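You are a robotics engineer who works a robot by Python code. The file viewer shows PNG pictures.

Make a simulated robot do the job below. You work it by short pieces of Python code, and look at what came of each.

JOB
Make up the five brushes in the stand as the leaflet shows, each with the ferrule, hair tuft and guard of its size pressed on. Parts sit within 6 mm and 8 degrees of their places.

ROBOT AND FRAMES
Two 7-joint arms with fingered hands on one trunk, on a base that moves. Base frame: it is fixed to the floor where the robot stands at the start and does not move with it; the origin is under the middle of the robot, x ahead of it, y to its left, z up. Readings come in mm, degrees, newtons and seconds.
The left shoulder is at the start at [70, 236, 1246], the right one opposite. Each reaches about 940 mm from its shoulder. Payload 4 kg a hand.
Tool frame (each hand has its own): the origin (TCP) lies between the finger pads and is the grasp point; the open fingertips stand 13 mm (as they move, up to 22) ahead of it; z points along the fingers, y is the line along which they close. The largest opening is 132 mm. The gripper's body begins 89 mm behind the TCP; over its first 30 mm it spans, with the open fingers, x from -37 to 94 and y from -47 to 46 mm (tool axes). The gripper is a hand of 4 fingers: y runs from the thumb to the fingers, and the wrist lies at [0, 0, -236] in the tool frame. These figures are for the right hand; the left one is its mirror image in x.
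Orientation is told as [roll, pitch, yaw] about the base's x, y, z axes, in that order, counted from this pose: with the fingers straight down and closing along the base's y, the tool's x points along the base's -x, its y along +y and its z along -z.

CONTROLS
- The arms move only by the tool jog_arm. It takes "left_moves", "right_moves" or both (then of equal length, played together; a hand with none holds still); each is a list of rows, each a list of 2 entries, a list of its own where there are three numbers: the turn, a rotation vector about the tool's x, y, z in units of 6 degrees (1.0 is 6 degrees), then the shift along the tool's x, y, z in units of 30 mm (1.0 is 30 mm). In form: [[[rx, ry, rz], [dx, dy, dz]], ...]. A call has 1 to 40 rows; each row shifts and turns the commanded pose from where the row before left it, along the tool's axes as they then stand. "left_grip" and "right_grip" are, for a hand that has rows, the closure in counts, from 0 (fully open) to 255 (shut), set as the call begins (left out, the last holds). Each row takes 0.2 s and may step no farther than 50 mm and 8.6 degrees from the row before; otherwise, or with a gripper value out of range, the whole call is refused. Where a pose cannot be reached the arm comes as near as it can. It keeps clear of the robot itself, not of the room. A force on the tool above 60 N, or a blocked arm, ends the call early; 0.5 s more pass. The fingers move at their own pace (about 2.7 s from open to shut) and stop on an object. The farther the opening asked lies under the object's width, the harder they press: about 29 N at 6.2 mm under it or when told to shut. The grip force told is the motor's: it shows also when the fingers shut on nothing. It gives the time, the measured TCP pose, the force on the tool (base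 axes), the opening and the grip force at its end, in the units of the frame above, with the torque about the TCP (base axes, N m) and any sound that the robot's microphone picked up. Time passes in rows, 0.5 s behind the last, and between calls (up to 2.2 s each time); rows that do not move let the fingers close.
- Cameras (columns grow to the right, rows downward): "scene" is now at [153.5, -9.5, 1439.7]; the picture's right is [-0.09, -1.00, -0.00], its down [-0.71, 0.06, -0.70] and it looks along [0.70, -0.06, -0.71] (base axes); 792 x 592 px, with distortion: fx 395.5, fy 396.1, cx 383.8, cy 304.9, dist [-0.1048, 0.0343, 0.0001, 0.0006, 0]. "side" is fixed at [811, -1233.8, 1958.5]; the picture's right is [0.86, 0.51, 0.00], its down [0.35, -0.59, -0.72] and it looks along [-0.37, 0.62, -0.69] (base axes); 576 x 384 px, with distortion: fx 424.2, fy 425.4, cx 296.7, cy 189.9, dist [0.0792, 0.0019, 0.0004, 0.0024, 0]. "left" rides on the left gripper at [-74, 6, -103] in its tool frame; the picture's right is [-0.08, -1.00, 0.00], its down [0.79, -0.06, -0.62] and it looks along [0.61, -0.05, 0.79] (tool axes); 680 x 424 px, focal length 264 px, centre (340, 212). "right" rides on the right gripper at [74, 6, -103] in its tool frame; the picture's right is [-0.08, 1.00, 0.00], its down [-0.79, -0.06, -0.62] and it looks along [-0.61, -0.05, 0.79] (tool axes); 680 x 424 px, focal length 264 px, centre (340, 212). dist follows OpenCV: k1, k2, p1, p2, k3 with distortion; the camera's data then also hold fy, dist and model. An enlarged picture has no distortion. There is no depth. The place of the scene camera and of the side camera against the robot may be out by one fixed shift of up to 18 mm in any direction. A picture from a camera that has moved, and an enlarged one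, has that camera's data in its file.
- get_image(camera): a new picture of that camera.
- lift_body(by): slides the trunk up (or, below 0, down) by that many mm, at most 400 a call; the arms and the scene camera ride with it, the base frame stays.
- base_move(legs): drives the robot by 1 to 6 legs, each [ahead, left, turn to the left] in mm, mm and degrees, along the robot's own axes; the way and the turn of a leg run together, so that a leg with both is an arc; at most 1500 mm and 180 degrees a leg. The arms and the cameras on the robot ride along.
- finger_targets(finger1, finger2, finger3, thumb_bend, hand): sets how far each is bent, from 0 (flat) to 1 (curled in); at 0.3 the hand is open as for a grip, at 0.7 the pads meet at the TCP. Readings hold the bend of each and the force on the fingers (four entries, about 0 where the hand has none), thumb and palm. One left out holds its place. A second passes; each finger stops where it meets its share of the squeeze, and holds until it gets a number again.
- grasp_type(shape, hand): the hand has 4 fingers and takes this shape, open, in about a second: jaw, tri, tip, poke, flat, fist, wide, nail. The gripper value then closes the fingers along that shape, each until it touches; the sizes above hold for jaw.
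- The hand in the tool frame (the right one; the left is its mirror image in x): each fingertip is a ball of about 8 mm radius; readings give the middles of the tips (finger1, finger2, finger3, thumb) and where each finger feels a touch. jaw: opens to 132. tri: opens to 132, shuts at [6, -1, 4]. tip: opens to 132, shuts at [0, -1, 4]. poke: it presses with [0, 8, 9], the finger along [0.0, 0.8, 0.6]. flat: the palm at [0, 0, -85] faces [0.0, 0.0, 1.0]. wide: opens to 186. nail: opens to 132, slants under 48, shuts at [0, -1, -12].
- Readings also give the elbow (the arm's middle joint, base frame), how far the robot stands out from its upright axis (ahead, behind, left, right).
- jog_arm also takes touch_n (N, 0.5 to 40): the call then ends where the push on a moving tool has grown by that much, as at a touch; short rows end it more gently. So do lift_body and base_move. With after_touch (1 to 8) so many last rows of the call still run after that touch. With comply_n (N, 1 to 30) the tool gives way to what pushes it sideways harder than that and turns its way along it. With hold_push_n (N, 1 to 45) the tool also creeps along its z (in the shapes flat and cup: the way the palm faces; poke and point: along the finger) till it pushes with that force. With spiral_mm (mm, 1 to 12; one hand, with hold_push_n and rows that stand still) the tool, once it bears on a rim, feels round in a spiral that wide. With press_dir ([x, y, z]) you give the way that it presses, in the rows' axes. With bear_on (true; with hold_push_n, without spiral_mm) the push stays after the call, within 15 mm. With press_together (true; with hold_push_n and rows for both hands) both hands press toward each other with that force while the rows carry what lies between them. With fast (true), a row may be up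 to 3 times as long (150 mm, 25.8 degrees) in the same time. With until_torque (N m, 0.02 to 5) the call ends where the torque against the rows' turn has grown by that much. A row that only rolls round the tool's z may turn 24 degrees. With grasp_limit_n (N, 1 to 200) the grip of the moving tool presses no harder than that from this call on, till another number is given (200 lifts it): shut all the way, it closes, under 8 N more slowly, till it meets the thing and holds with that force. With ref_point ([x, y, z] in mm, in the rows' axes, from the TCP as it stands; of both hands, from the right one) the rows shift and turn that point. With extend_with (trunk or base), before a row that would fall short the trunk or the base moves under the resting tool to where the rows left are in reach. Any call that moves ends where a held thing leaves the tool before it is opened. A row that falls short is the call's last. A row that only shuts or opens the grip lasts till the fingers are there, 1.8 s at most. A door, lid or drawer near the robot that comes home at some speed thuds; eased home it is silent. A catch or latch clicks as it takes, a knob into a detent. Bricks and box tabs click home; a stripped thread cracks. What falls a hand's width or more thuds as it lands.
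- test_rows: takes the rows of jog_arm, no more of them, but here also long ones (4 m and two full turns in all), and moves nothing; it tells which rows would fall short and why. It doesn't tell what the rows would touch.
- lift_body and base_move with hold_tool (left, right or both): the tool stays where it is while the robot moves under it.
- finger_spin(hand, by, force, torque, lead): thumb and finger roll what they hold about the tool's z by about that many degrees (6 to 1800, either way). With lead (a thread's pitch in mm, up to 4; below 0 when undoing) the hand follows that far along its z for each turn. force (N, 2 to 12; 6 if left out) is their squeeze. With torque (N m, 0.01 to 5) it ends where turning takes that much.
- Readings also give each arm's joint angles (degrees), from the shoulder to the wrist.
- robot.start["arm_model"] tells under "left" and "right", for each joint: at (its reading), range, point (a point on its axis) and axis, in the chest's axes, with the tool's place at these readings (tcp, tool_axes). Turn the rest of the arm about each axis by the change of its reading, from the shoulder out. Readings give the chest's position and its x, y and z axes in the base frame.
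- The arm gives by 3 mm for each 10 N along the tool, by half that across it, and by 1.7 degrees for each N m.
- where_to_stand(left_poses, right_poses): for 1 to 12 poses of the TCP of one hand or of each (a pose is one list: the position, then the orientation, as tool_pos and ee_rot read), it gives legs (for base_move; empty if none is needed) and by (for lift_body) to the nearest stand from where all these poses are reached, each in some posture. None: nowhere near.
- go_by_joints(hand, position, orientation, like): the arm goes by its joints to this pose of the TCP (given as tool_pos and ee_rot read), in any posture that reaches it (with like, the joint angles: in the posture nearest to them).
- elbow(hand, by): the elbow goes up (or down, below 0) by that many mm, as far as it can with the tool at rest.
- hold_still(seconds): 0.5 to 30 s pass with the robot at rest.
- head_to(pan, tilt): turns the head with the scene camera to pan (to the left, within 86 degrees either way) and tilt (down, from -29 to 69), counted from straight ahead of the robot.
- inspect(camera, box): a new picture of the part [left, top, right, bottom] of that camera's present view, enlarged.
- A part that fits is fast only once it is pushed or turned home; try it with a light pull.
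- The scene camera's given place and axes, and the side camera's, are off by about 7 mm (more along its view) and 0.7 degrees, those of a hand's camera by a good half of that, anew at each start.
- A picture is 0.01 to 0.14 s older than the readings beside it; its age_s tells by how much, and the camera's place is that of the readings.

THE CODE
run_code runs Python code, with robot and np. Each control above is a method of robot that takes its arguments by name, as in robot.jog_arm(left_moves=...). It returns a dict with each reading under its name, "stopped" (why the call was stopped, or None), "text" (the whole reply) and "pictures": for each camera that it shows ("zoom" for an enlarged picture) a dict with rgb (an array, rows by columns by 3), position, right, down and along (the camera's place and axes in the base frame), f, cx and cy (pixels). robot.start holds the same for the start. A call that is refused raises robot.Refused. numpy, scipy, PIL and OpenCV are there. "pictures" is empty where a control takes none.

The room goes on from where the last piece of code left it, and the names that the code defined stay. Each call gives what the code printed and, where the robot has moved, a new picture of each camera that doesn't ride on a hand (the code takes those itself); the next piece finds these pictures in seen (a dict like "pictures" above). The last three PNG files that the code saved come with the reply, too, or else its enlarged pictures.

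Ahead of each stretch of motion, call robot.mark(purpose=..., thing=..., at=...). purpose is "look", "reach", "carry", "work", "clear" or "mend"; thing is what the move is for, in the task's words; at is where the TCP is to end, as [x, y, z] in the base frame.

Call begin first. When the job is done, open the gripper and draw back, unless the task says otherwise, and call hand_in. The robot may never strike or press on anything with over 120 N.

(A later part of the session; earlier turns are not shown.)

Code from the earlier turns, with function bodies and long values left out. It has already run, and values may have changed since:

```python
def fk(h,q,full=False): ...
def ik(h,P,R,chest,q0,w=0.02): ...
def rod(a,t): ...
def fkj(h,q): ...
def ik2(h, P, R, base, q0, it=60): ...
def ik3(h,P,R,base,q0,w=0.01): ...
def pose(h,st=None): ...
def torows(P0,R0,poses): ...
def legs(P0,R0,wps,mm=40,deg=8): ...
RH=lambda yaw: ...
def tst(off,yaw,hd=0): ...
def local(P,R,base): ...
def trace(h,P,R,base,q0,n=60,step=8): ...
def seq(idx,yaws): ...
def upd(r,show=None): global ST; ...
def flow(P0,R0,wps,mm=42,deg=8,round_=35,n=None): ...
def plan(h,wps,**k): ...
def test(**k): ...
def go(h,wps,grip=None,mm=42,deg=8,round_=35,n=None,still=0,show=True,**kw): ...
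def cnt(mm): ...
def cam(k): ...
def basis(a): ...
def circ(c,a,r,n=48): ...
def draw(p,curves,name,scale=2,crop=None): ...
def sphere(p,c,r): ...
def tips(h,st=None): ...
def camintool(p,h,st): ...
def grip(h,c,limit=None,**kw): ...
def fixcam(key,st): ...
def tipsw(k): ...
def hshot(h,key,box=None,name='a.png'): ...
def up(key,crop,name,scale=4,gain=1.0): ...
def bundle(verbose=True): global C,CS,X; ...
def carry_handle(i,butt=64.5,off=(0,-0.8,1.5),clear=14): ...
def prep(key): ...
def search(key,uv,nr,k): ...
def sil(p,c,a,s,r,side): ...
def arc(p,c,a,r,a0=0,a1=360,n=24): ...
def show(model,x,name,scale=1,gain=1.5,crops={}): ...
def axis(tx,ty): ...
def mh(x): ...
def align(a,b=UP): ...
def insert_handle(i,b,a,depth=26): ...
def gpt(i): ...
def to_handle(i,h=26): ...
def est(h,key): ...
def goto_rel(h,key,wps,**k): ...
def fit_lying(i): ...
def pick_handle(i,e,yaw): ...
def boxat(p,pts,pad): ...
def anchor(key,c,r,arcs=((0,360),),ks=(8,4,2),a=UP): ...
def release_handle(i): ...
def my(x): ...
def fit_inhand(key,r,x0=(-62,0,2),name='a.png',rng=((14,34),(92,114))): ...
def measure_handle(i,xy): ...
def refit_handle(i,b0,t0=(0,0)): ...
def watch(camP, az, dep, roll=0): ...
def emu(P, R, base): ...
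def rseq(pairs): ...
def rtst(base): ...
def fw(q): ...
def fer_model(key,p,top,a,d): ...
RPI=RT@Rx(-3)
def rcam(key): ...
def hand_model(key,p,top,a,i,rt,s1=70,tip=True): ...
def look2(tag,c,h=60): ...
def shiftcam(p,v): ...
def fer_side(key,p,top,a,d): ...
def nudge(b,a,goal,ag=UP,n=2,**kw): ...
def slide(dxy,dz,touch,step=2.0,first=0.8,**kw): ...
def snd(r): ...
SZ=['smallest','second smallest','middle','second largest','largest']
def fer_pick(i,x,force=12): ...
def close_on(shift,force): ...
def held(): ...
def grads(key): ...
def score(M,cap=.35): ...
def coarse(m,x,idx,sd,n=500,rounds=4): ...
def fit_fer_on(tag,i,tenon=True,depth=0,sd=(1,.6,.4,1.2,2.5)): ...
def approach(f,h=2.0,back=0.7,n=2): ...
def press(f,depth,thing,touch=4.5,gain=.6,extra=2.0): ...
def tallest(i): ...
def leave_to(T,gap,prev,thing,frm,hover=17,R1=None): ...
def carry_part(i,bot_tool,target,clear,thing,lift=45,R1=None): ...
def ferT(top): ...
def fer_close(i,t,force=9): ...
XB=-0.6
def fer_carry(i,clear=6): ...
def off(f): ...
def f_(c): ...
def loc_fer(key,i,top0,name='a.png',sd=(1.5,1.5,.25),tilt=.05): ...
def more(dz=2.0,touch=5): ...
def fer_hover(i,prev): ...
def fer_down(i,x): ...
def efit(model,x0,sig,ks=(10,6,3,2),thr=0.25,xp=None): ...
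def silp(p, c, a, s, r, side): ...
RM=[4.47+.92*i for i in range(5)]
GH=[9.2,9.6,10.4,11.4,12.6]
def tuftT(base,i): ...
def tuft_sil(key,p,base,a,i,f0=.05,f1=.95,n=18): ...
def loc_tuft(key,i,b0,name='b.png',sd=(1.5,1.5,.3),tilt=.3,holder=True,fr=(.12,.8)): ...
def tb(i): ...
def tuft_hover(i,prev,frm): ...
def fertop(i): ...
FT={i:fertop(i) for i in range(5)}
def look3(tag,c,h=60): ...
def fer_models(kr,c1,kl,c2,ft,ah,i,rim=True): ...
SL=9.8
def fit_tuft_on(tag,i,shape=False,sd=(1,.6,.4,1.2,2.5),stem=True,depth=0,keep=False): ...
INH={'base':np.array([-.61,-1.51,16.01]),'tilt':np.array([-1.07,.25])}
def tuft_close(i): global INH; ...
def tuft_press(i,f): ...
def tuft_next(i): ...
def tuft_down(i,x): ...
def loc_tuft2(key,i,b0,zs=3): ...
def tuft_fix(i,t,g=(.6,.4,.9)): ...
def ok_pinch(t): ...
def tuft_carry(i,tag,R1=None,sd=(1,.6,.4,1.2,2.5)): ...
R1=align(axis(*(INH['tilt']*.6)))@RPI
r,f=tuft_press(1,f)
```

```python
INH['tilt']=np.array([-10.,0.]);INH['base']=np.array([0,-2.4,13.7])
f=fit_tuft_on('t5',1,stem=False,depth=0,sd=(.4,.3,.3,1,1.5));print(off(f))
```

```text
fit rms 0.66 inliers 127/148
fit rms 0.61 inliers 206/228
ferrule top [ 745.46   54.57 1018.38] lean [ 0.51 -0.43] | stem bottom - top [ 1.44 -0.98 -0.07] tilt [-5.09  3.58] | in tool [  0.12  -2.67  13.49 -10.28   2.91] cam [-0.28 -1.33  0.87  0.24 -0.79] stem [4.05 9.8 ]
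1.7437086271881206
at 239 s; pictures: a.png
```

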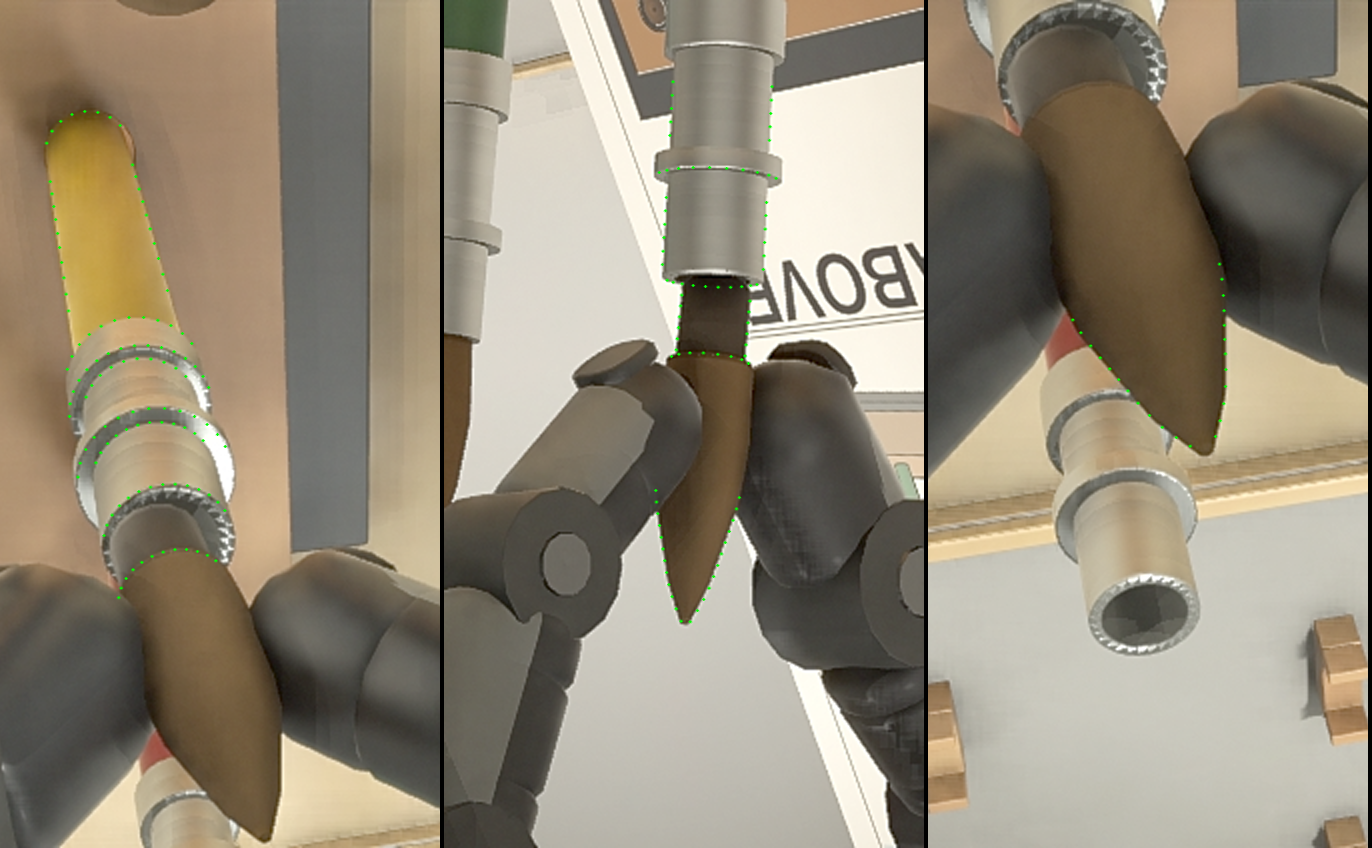

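```python
robot.mark(purpose='mend',thing='second smallest hair tuft',at=(pose('right')[0]+[-3,1,1.5]).tolist())
g=dict(f);g['a']=axis(-4.2,2.6)
r=nudge(g['b'],g['a'],g['t']+[-.3,.2,1.3],n=3)
look3('t4',FT[1]);f=fit_tuft_on('t4',1,stem=False,sd=(.4,.3,.3,1,1.5));print(off(f))
```

```text
right t 240.0 pos [745.7, 56.0, 1041.0] rot [12.6, -1.3, 85.8] F [0.0, 1.2, 2.1] T [-0.01, 0.01, 0.0] gap 8.5 grip 8.7 
  tips [[22.7, 77.7, 4.1], [0.5, 8.9, 4.8], [-22.7, 79.4, 2.8], [0.4, -12.9, 2.7]] ff [0.1, 7.7, 0.1, 0.1, 7.5, 0.1] 
  q [-28.6, 128.8, 10.9, 118.7, -52.7, 31.0, -2.8]
fit rms 0.89 inliers 97/148
fit rms 0.65 inliers 191/228
ferrule top [ 744.21   54.33 1018.37] lean [-0.05 -0.54] | stem bottom - top [ 1.41 -0.85  0.34] tilt [ 0.05 -0.4 ] | in tool [ 0.68 -2.48 12.65 -9.37  1.6 ] cam [ 0.42 -2.68  0.62 -0.24 -0.51] stem [4.05 9.8 ]
1.6498213162025832
at 240 s; pictures: scene, side, c.png, b.png, a.png
```

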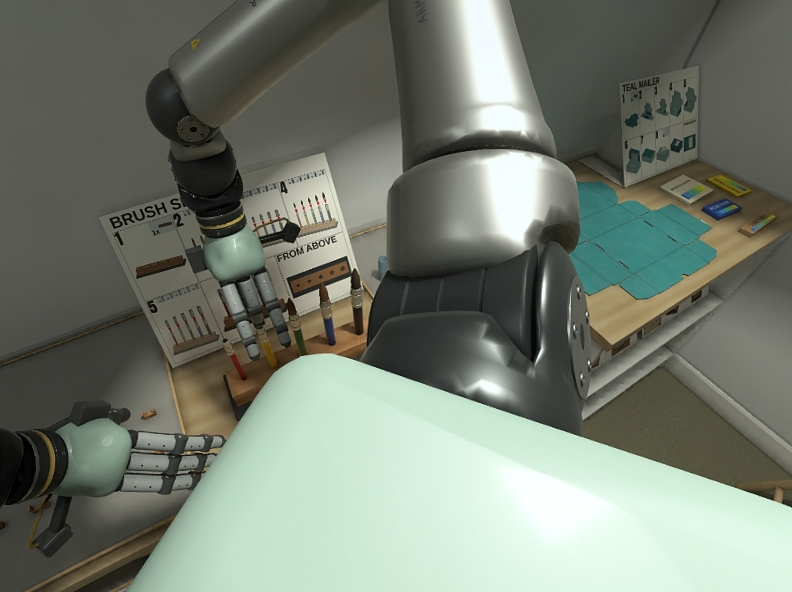

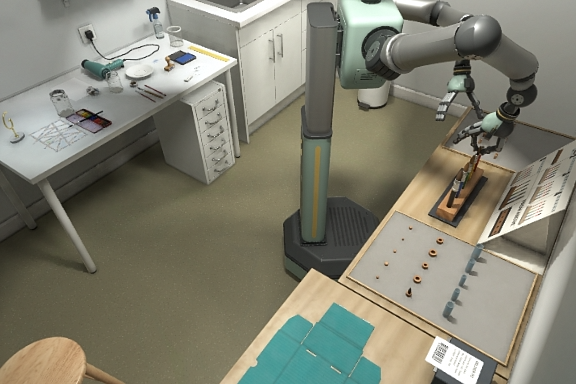

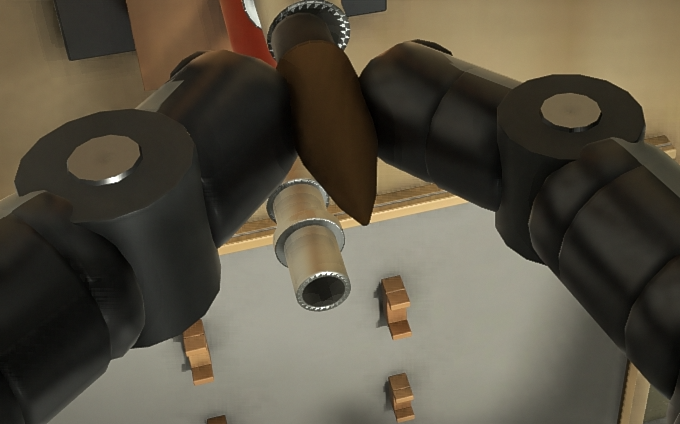

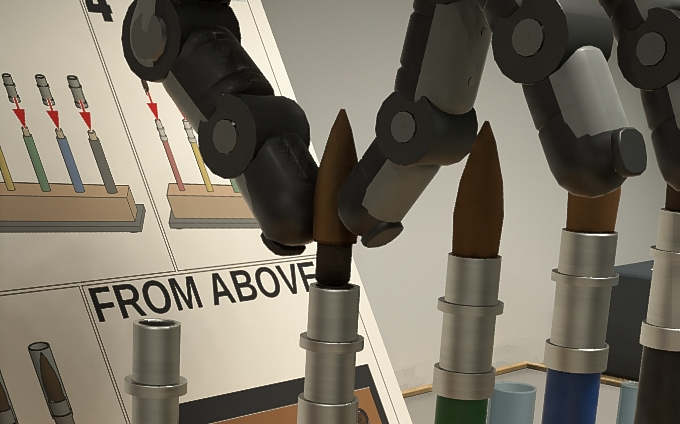

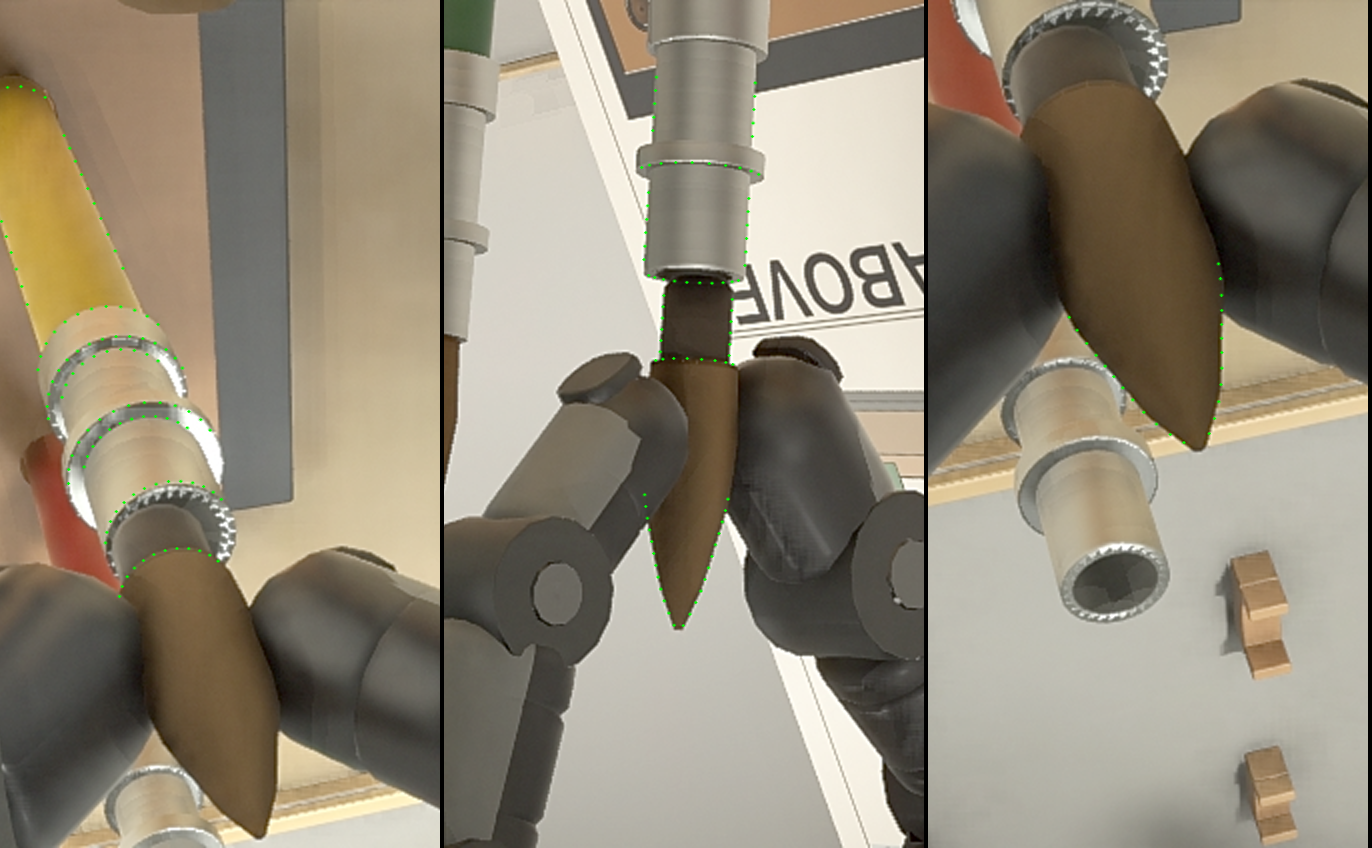

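```python
P,R=pose('right')
rows=torows(P,R,[(P+[0,0,2.0],R),(P+[-1.0,.8,2.6],R)])
r=upd(robot.jog_arm(right_moves=rows),['right'])
look3('t4',FT[1]);f=fit_tuft_on('t4',1,sd=(.4,.3,.3,1,1.5));print(off(f))
```

```text
right t 240.9 pos [744.2, 57.6, 1044.5] rot [12.6, -1.3, 85.8] F [-0.5, -0.6, 0.2] T [0.01, 0.02, 0.02] gap 7.9 grip 9.1 
  tips [[22.7, 77.7, 4.1], [0.5, 8.9, 4.8], [-22.7, 79.4, 2.8], [0.4, -12.9, 2.7]] ff [0.0, 7.2, 0.0, 0.0, 7.2, 0.0] 
  q [-28.4, 128.9, 11.0, 118.9, -52.8, 31.1, -2.6]
fit rms 0.82 inliers 116/148
fit rms 0.56 inliers 221/252
ferrule top [ 744.39   55.17 1018.42] lean [ 0.03 -0.16] | stem bottom - top [-0.09  1.02  1.95] tilt [ 1.07 -1.52] | in tool [ 0.22 -2.39 13.23 -8.34  0.44] cam [ 0.09 -1.47 -0.36  0.45 -0.68] stem [4.05 9.8 ]
1.0233273254157118
at 241 s; pictures: scene, side, c.png, b.png, a.png
```

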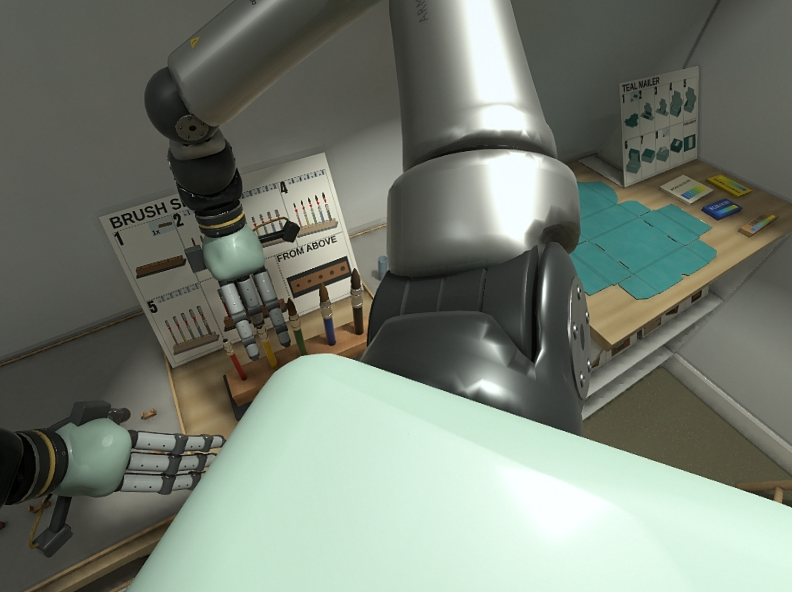

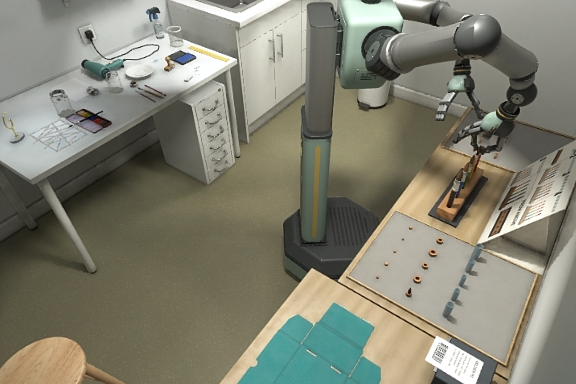

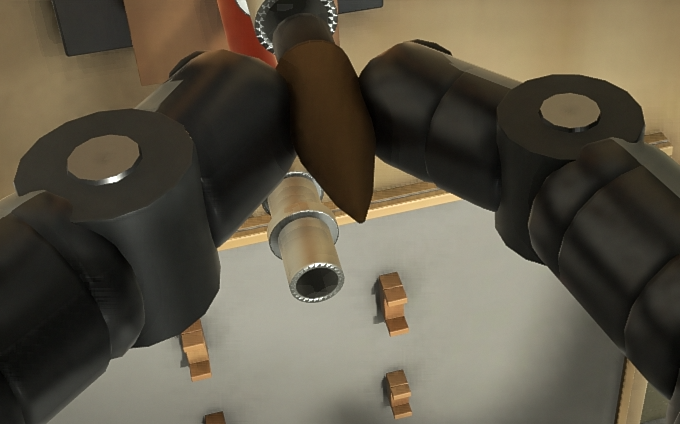

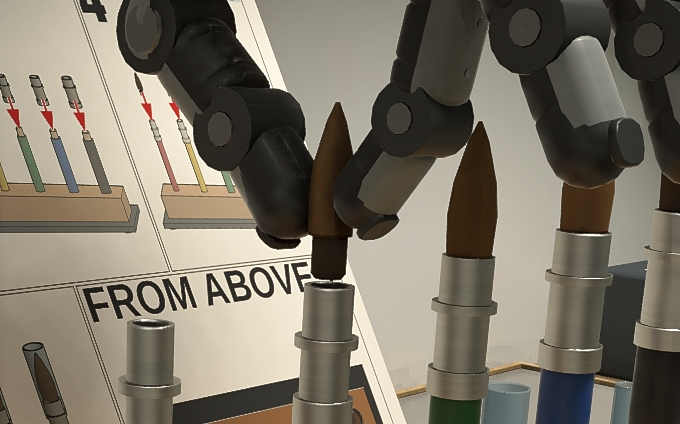

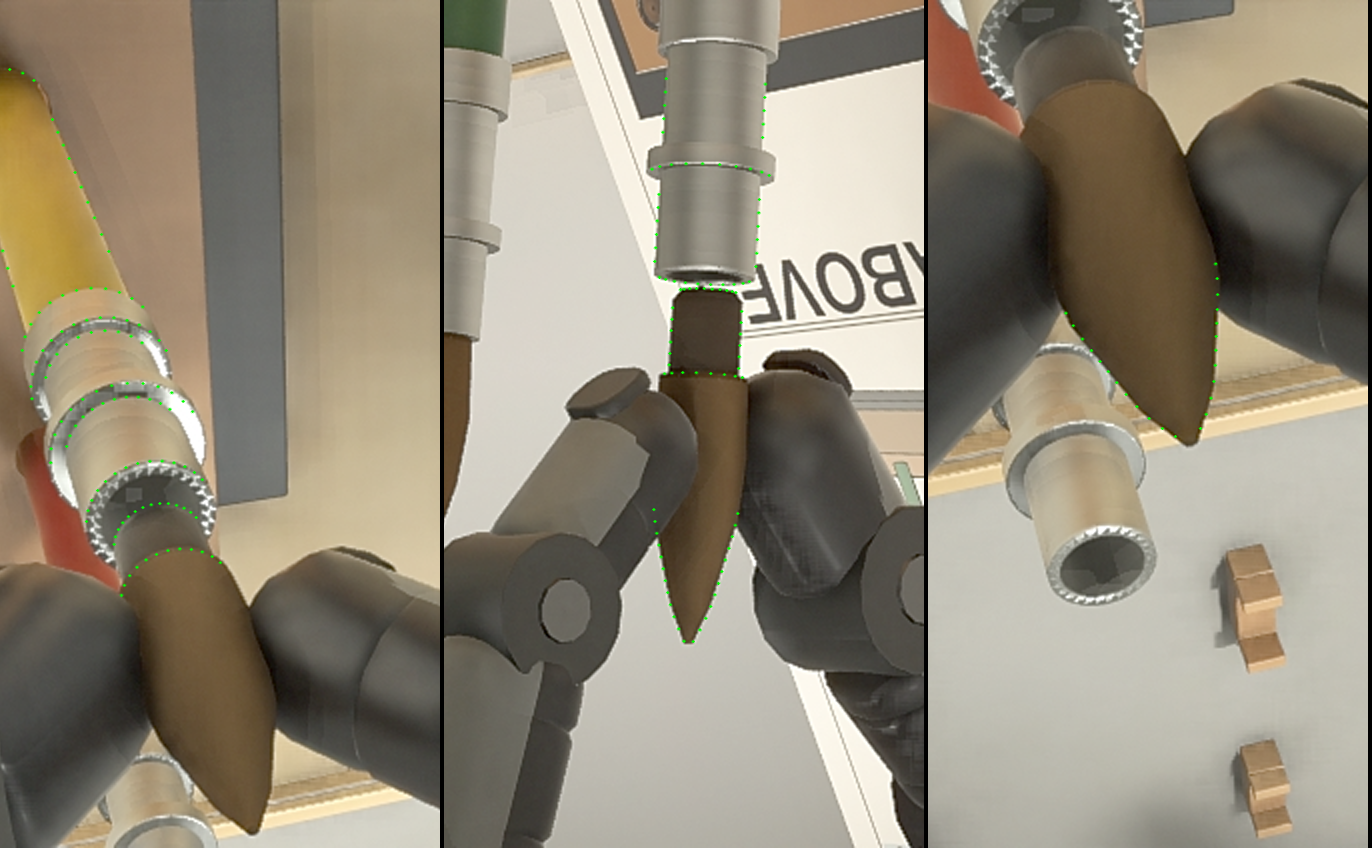

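```python
robot.mark(purpose='work',thing='second smallest hair tuft',at=(pose('right')[0]+[0,-1,-12]).tolist())
r=slide([-.3,-.45],5.0,2.2,step=1.2,first=.7)
look3('t4',FT[1]);f=fit_tuft_on('t4',1,stem=False,depth=3,sd=(.4,.3,.3,1,1.5));print(off(f))
```

```text
right t 242.2 pos [744.7, 55.6, 1039.0] rot [12.6, -1.3, 85.8] F [-0.1, 1.3, -0.3] T [-0.04, -0.02, 0.03] gap 7.9 grip 9.4 
  tips [[22.7, 77.7, 4.1], [0.5, 8.9, 4.8], [-22.7, 79.4, 2.8], [0.4, -12.9, 2.7]] ff [0.0, 7.2, 0.1, 0.0, 7.2, 0.0] 
  q [-28.7, 128.7, 10.8, 118.8, -52.6, 30.6, -2.8]
went [ 0.5 -2.  -5.5] [None, [0.9, 5.4, 4.4], None, [1.3, -6.2, 4.1]] []
fit rms 0.72 inliers 122/148
fit rms 0.51 inliers 207/228
ferrule top [ 744.34   54.9  1018.41] lean [ 0.01 -0.28] | stem bottom - top [ 0.34 -0.5  -1.99] tilt [ 0.75 -1.  ] | in tool [ 0.29 -2.55 13.36 -8.65  0.96] cam [ 0.22 -1.88  0.76  0.42 -0.75] stem [4.05 9.8 ]
0.6055345568972359
at 242 s; pictures: scene, side, c.png, b.png, a.png
```

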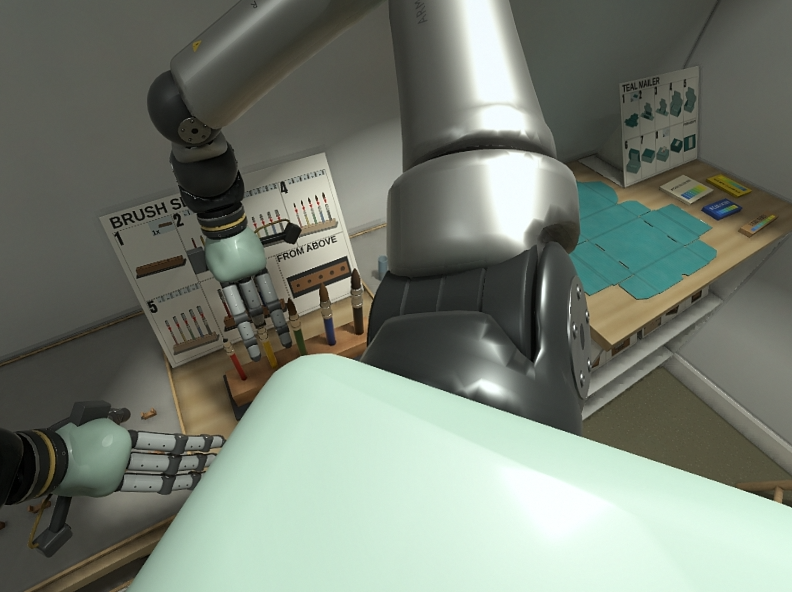

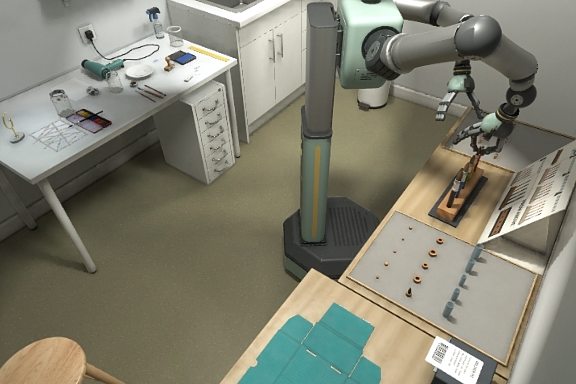

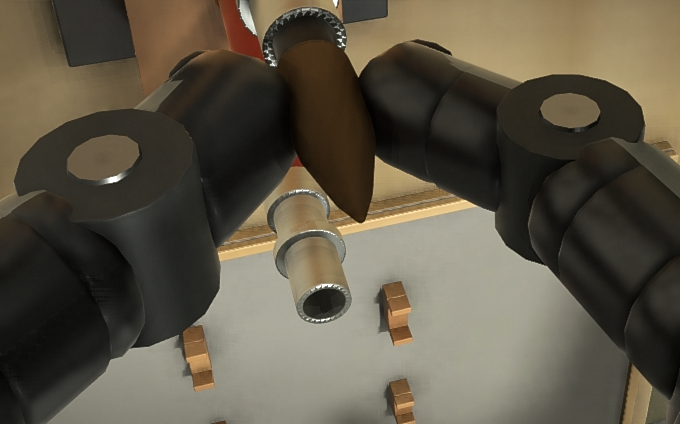

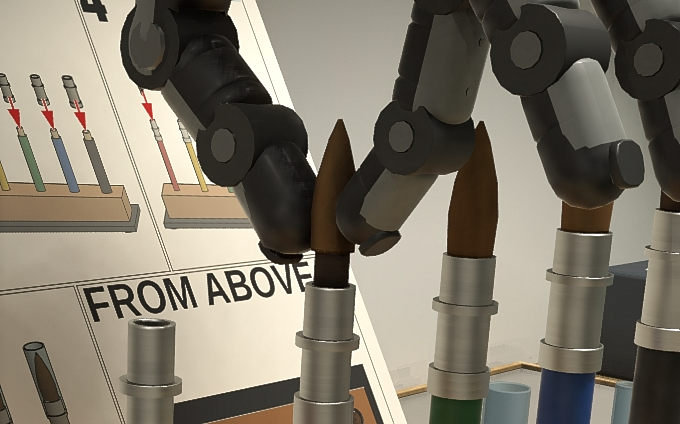

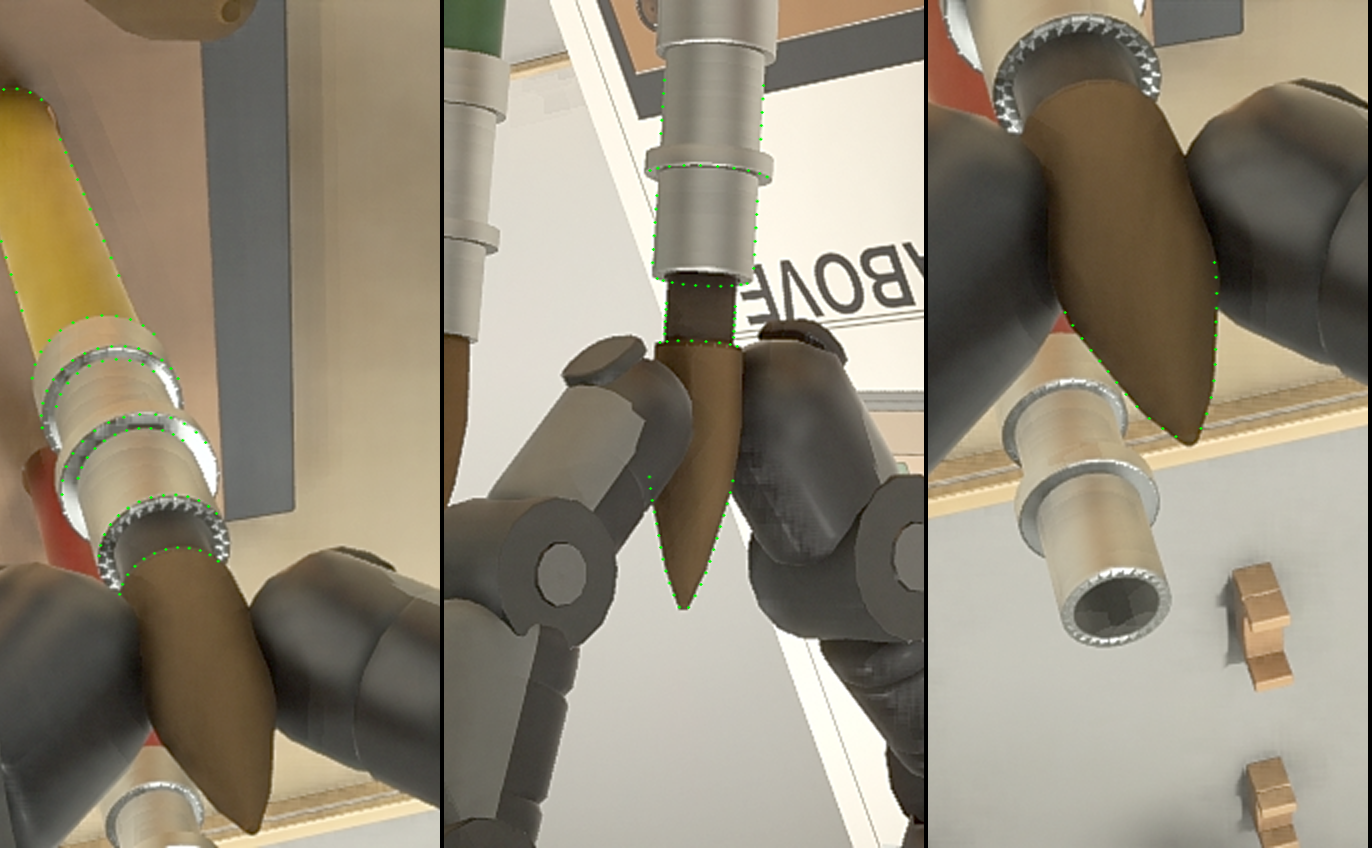

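```python
r=slide([-.1,.1],7.8+3.2,5.5,step=2,first=1.5)
look3('t5',FT[1]);f=fit_tuft_on('t5',1,stem=False,depth=8,sd=(.5,.4,1,1,2))
```

```text
STOPPED stopped in row 6 (right hand): the force on the tool changed by as much as was asked; the commanded pose now lies on the row's line, as far along as the tool got
right t 244.2 pos [743.9, 56.9, 1031.2] rot [12.5, -1.4, 85.8] F [-0.8, -0.8, 2.8] T [-0.01, -0.05, -0.01] gap 8.1 grip 9.2 
  tips [[22.7, 77.7, 4.1], [0.6, 11.5, 5.2], [-22.7, 79.4, 2.8], [0.4, -12.9, 2.7]] ff [0.0, 8.0, 0.0, 0.0, 7.8, 0.0] 
  q [-30.2, 128.6, 11.0, 118.7, -51.7, 29.6, -2.5]
went [-0.8  1.3 -7.8] [None, [0.8, 5.2, 3.6], None, [0.8, -6.0, 3.6]] ['heard: snap']
fit rms 0.91 inliers 111/148
fit rms 0.62 inliers 184/216
ferrule top [ 743.79   55.57 1018.42] lean [-0.24  0.02] | stem bottom - top [-0.01 -0.64 -9.68] tilt [-0.14  1.64] | in tool [ 0.36 -2.22 13.53 -9.5   3.73] cam [ 0.53 -1.76  1.36  0.33 -0.61] stem [4.05 9.8 ]
at 244 s; pictures: scene, side, c.png, b.png, a.png
```

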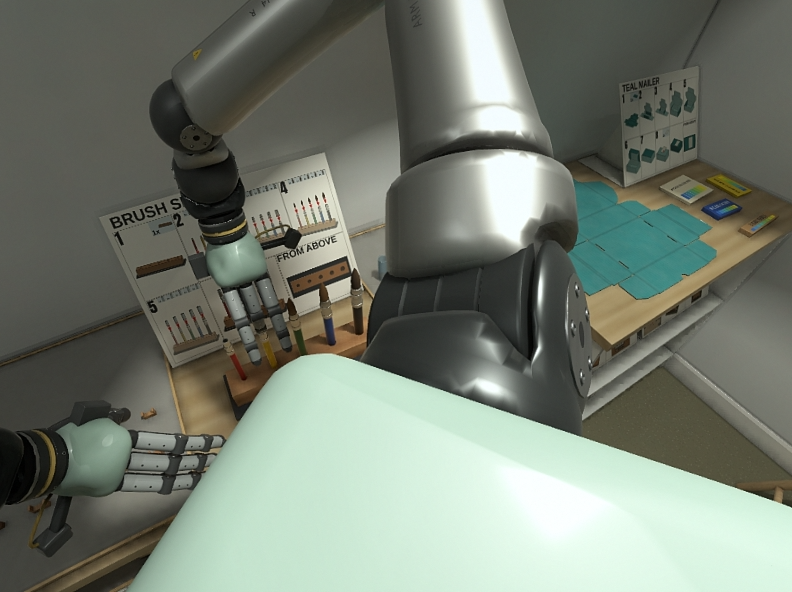

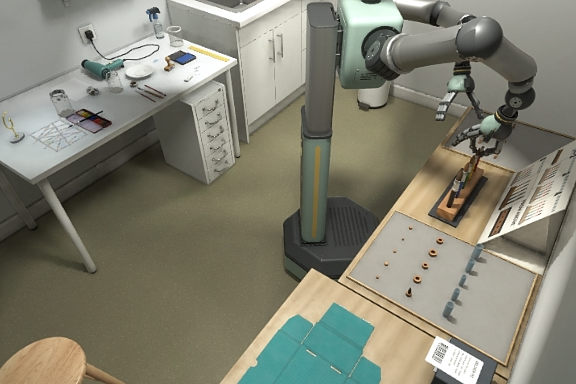

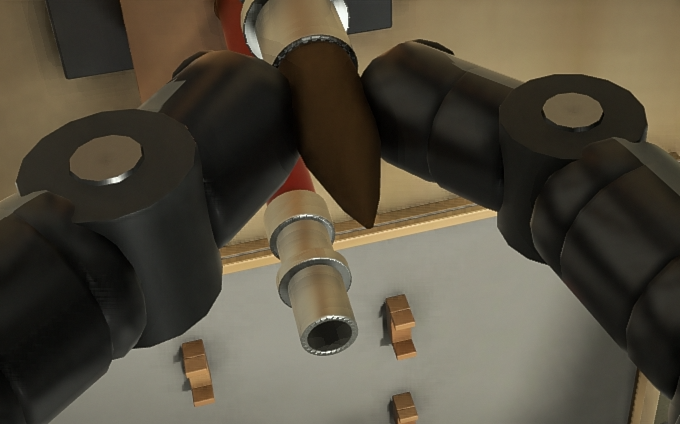

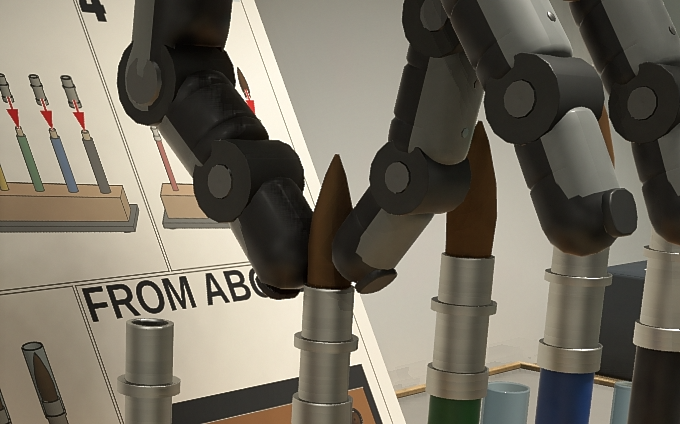

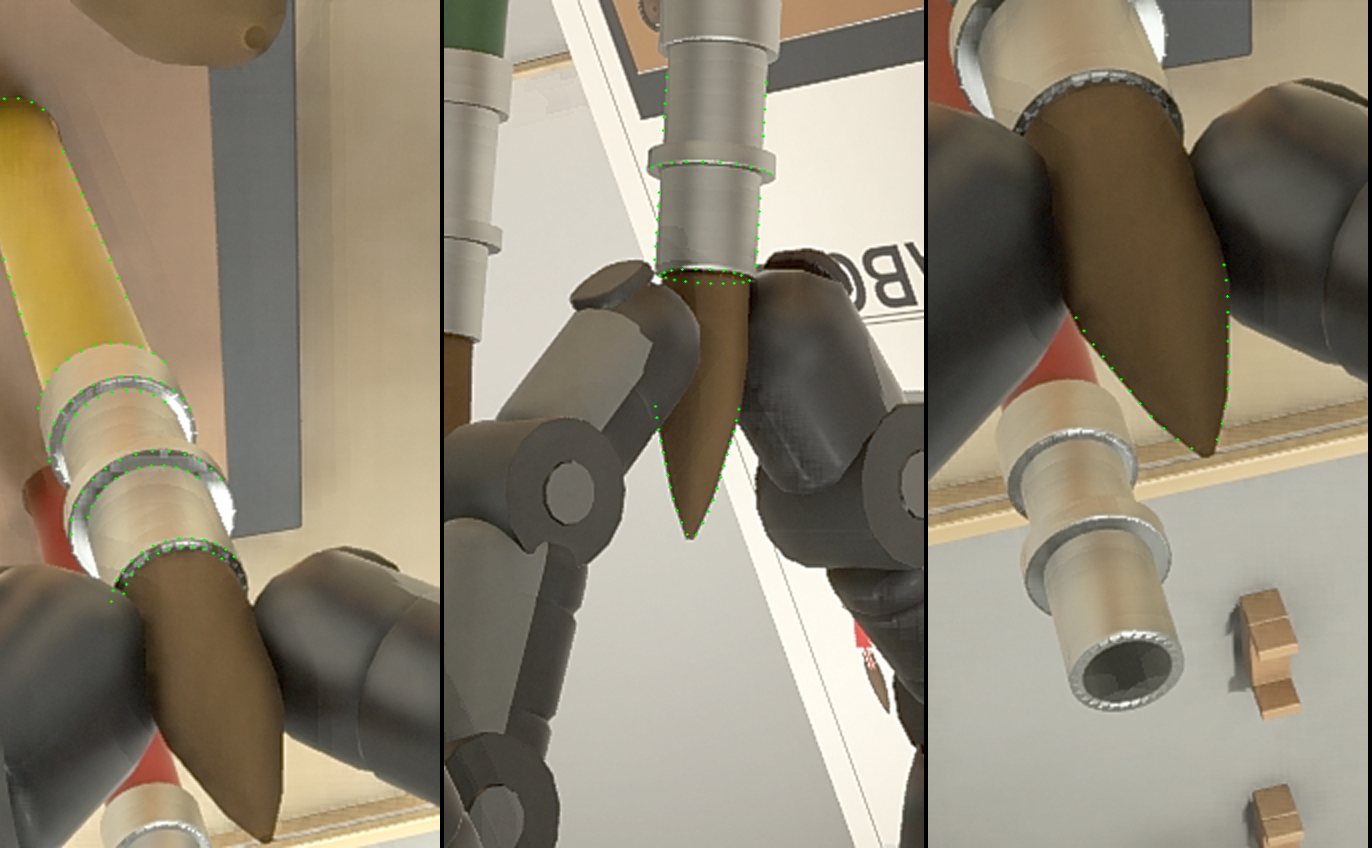

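```python
x=tuft_next(0)
```

```text
right t 250.4 pos [730.4, -483.5, 906.5] rot [3.3, 0.2, 86.0] F [-0.1, 0.2, 0.2] T [-0.03, 0.0, -0.02] gap 29.5 grip 0.1 
  tips [[22.8, 103.2, -12.0], [0.4, 23.1, 4.9], [-22.7, 102.9, -12.0], [-0.5, -23.9, 4.0]] ff [0.0, 0.1, 0.0, 0.0, 0.0, 0.1] 
  q [22.5, 109.4, -90.6, 71.4, -30.8, 35.6, -70.3]
fit rms 0.69 inliers 69/80
rt0_a base [ 728.75 -481.53  875.53   -0.22    0.06] pinch point in tool [-2.42  0.47 21.2 ]
at 250 s; pictures: scene, side, a.png, b.png
```

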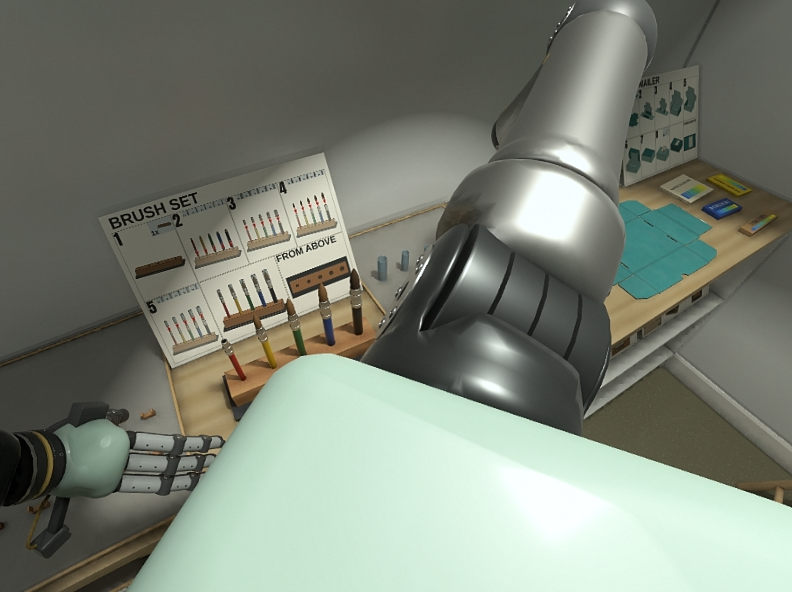

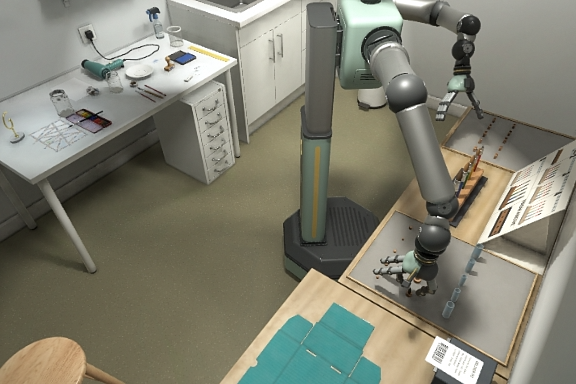

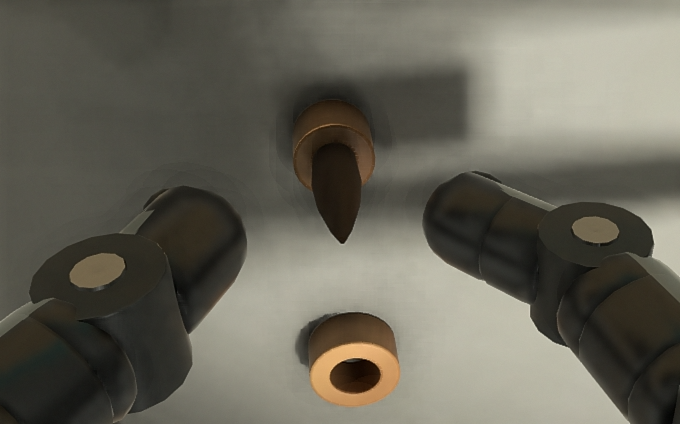

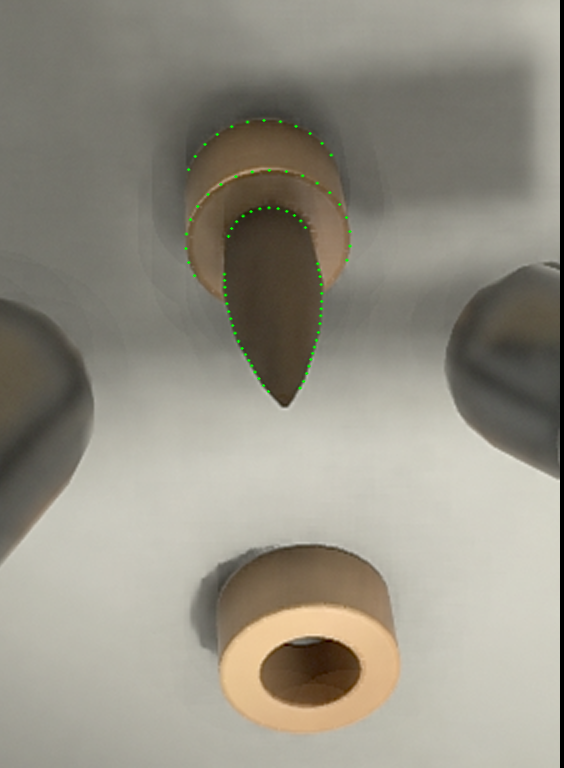

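```python
def ok_pinch(t):return abs(t[0]-XB+.2)<.85 and -1.0<t[1]<1.0 and 3.9<t[2]<6.2
P,R=est('right','rt0_a');T=x[:3]+[0,0,GH[0]]-R@np.array([-.9,-.1,5.0]);print(T-P)
e=T-P;e[:2]-=np.sign(e[:2])*np.minimum(np.abs(e[:2]),.3)
goto_rel('right','rt0_a',[(P+e,R)],mm=8,right_grip=cnt(2*RM[0]+14))
hshot('right','rt1_a',[255,140,425,290]);P1,R1=est('right','rt1_a')
x=loc_tuft('rt1_a',0,tb(0)+[0,.7,-.3],sd=(1.2,1.2,.3));t=R1.T@(x[:3]+[0,0,GH[0]]-P1);print(t)
if ok_pinch(t):x=tuft_close(0)
```

```text
[ -1.36   1.53 -16.14]
right t 251.6 pos [727.4, -482.1, 891.1] rot [3.3, 0.2, 86.0] F [0.0, -0.1, -0.6] T [-0.04, -0.03, 0.0] gap 22.9 grip 0.2 
  tips [[23.1, 99.6, -10.7], [-0.2, 17.9, 4.7], [-22.9, 99.2, -10.0], [-0.6, -19.8, 3.1]] ff [0.1, 0.0, 0.0, 0.0, 0.0, 0.0] 
  q [23.1, 107.9, -92.3, 70.9, -29.1, 34.7, -69.4]
fit rms 0.88 inliers 57/80
rt1_a base [ 728.27 -480.72  875.59    0.39   -0.39] pinch point in tool [-1.27 -0.9   6.26]
[-1.32 -0.83  6.27]
at 252 s; pictures: scene, side, a.png, b.png
```

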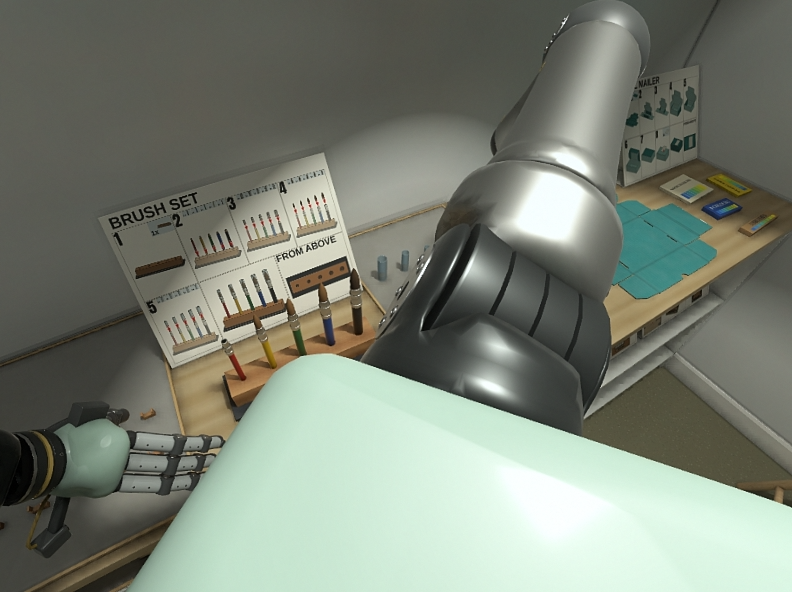

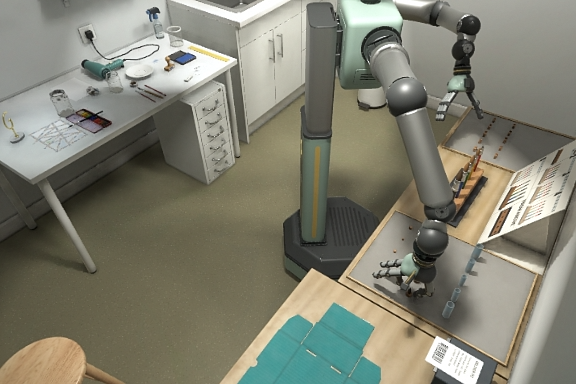

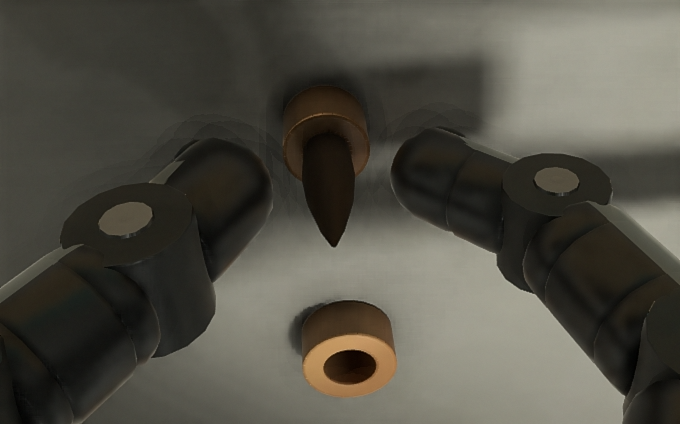

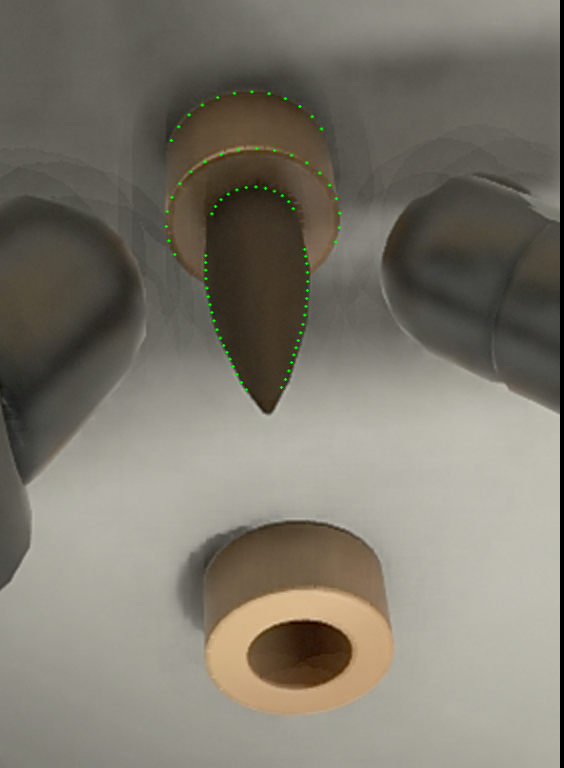

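```python
x=tuft_close(0)
```

```text
right t 253.3 pos [727.3, -482.0, 891.2] rot [3.3, 0.2, 86.0] F [-0.7, -0.4, -0.8] T [0.01, 0.03, -0.02] gap 7.0 grip 3.5 
  tips [[23.1, 91.4, -3.4], [0.0, 10.6, 4.4], [-23.0, 90.3, -1.9], [0.7, -12.8, 2.5]] ff [0.1, 5.2, 0.1, 0.1, 5.0, 0.0] 
  q [23.1, 107.9, -92.3, 70.9, -29.1, 34.7, -69.4]
[None, [0.5, 4.6, 5.0], None, [0.9, -5.0, 4.2]]
fit rms 0.96 inliers 29/48
rt2_a base [ 728.77 -480.39  876.09   -2.94    0.43] pinch point in tool [-1.63 -0.92  5.82]
at 253 s; pictures: scene, side, a.png, b.png
```

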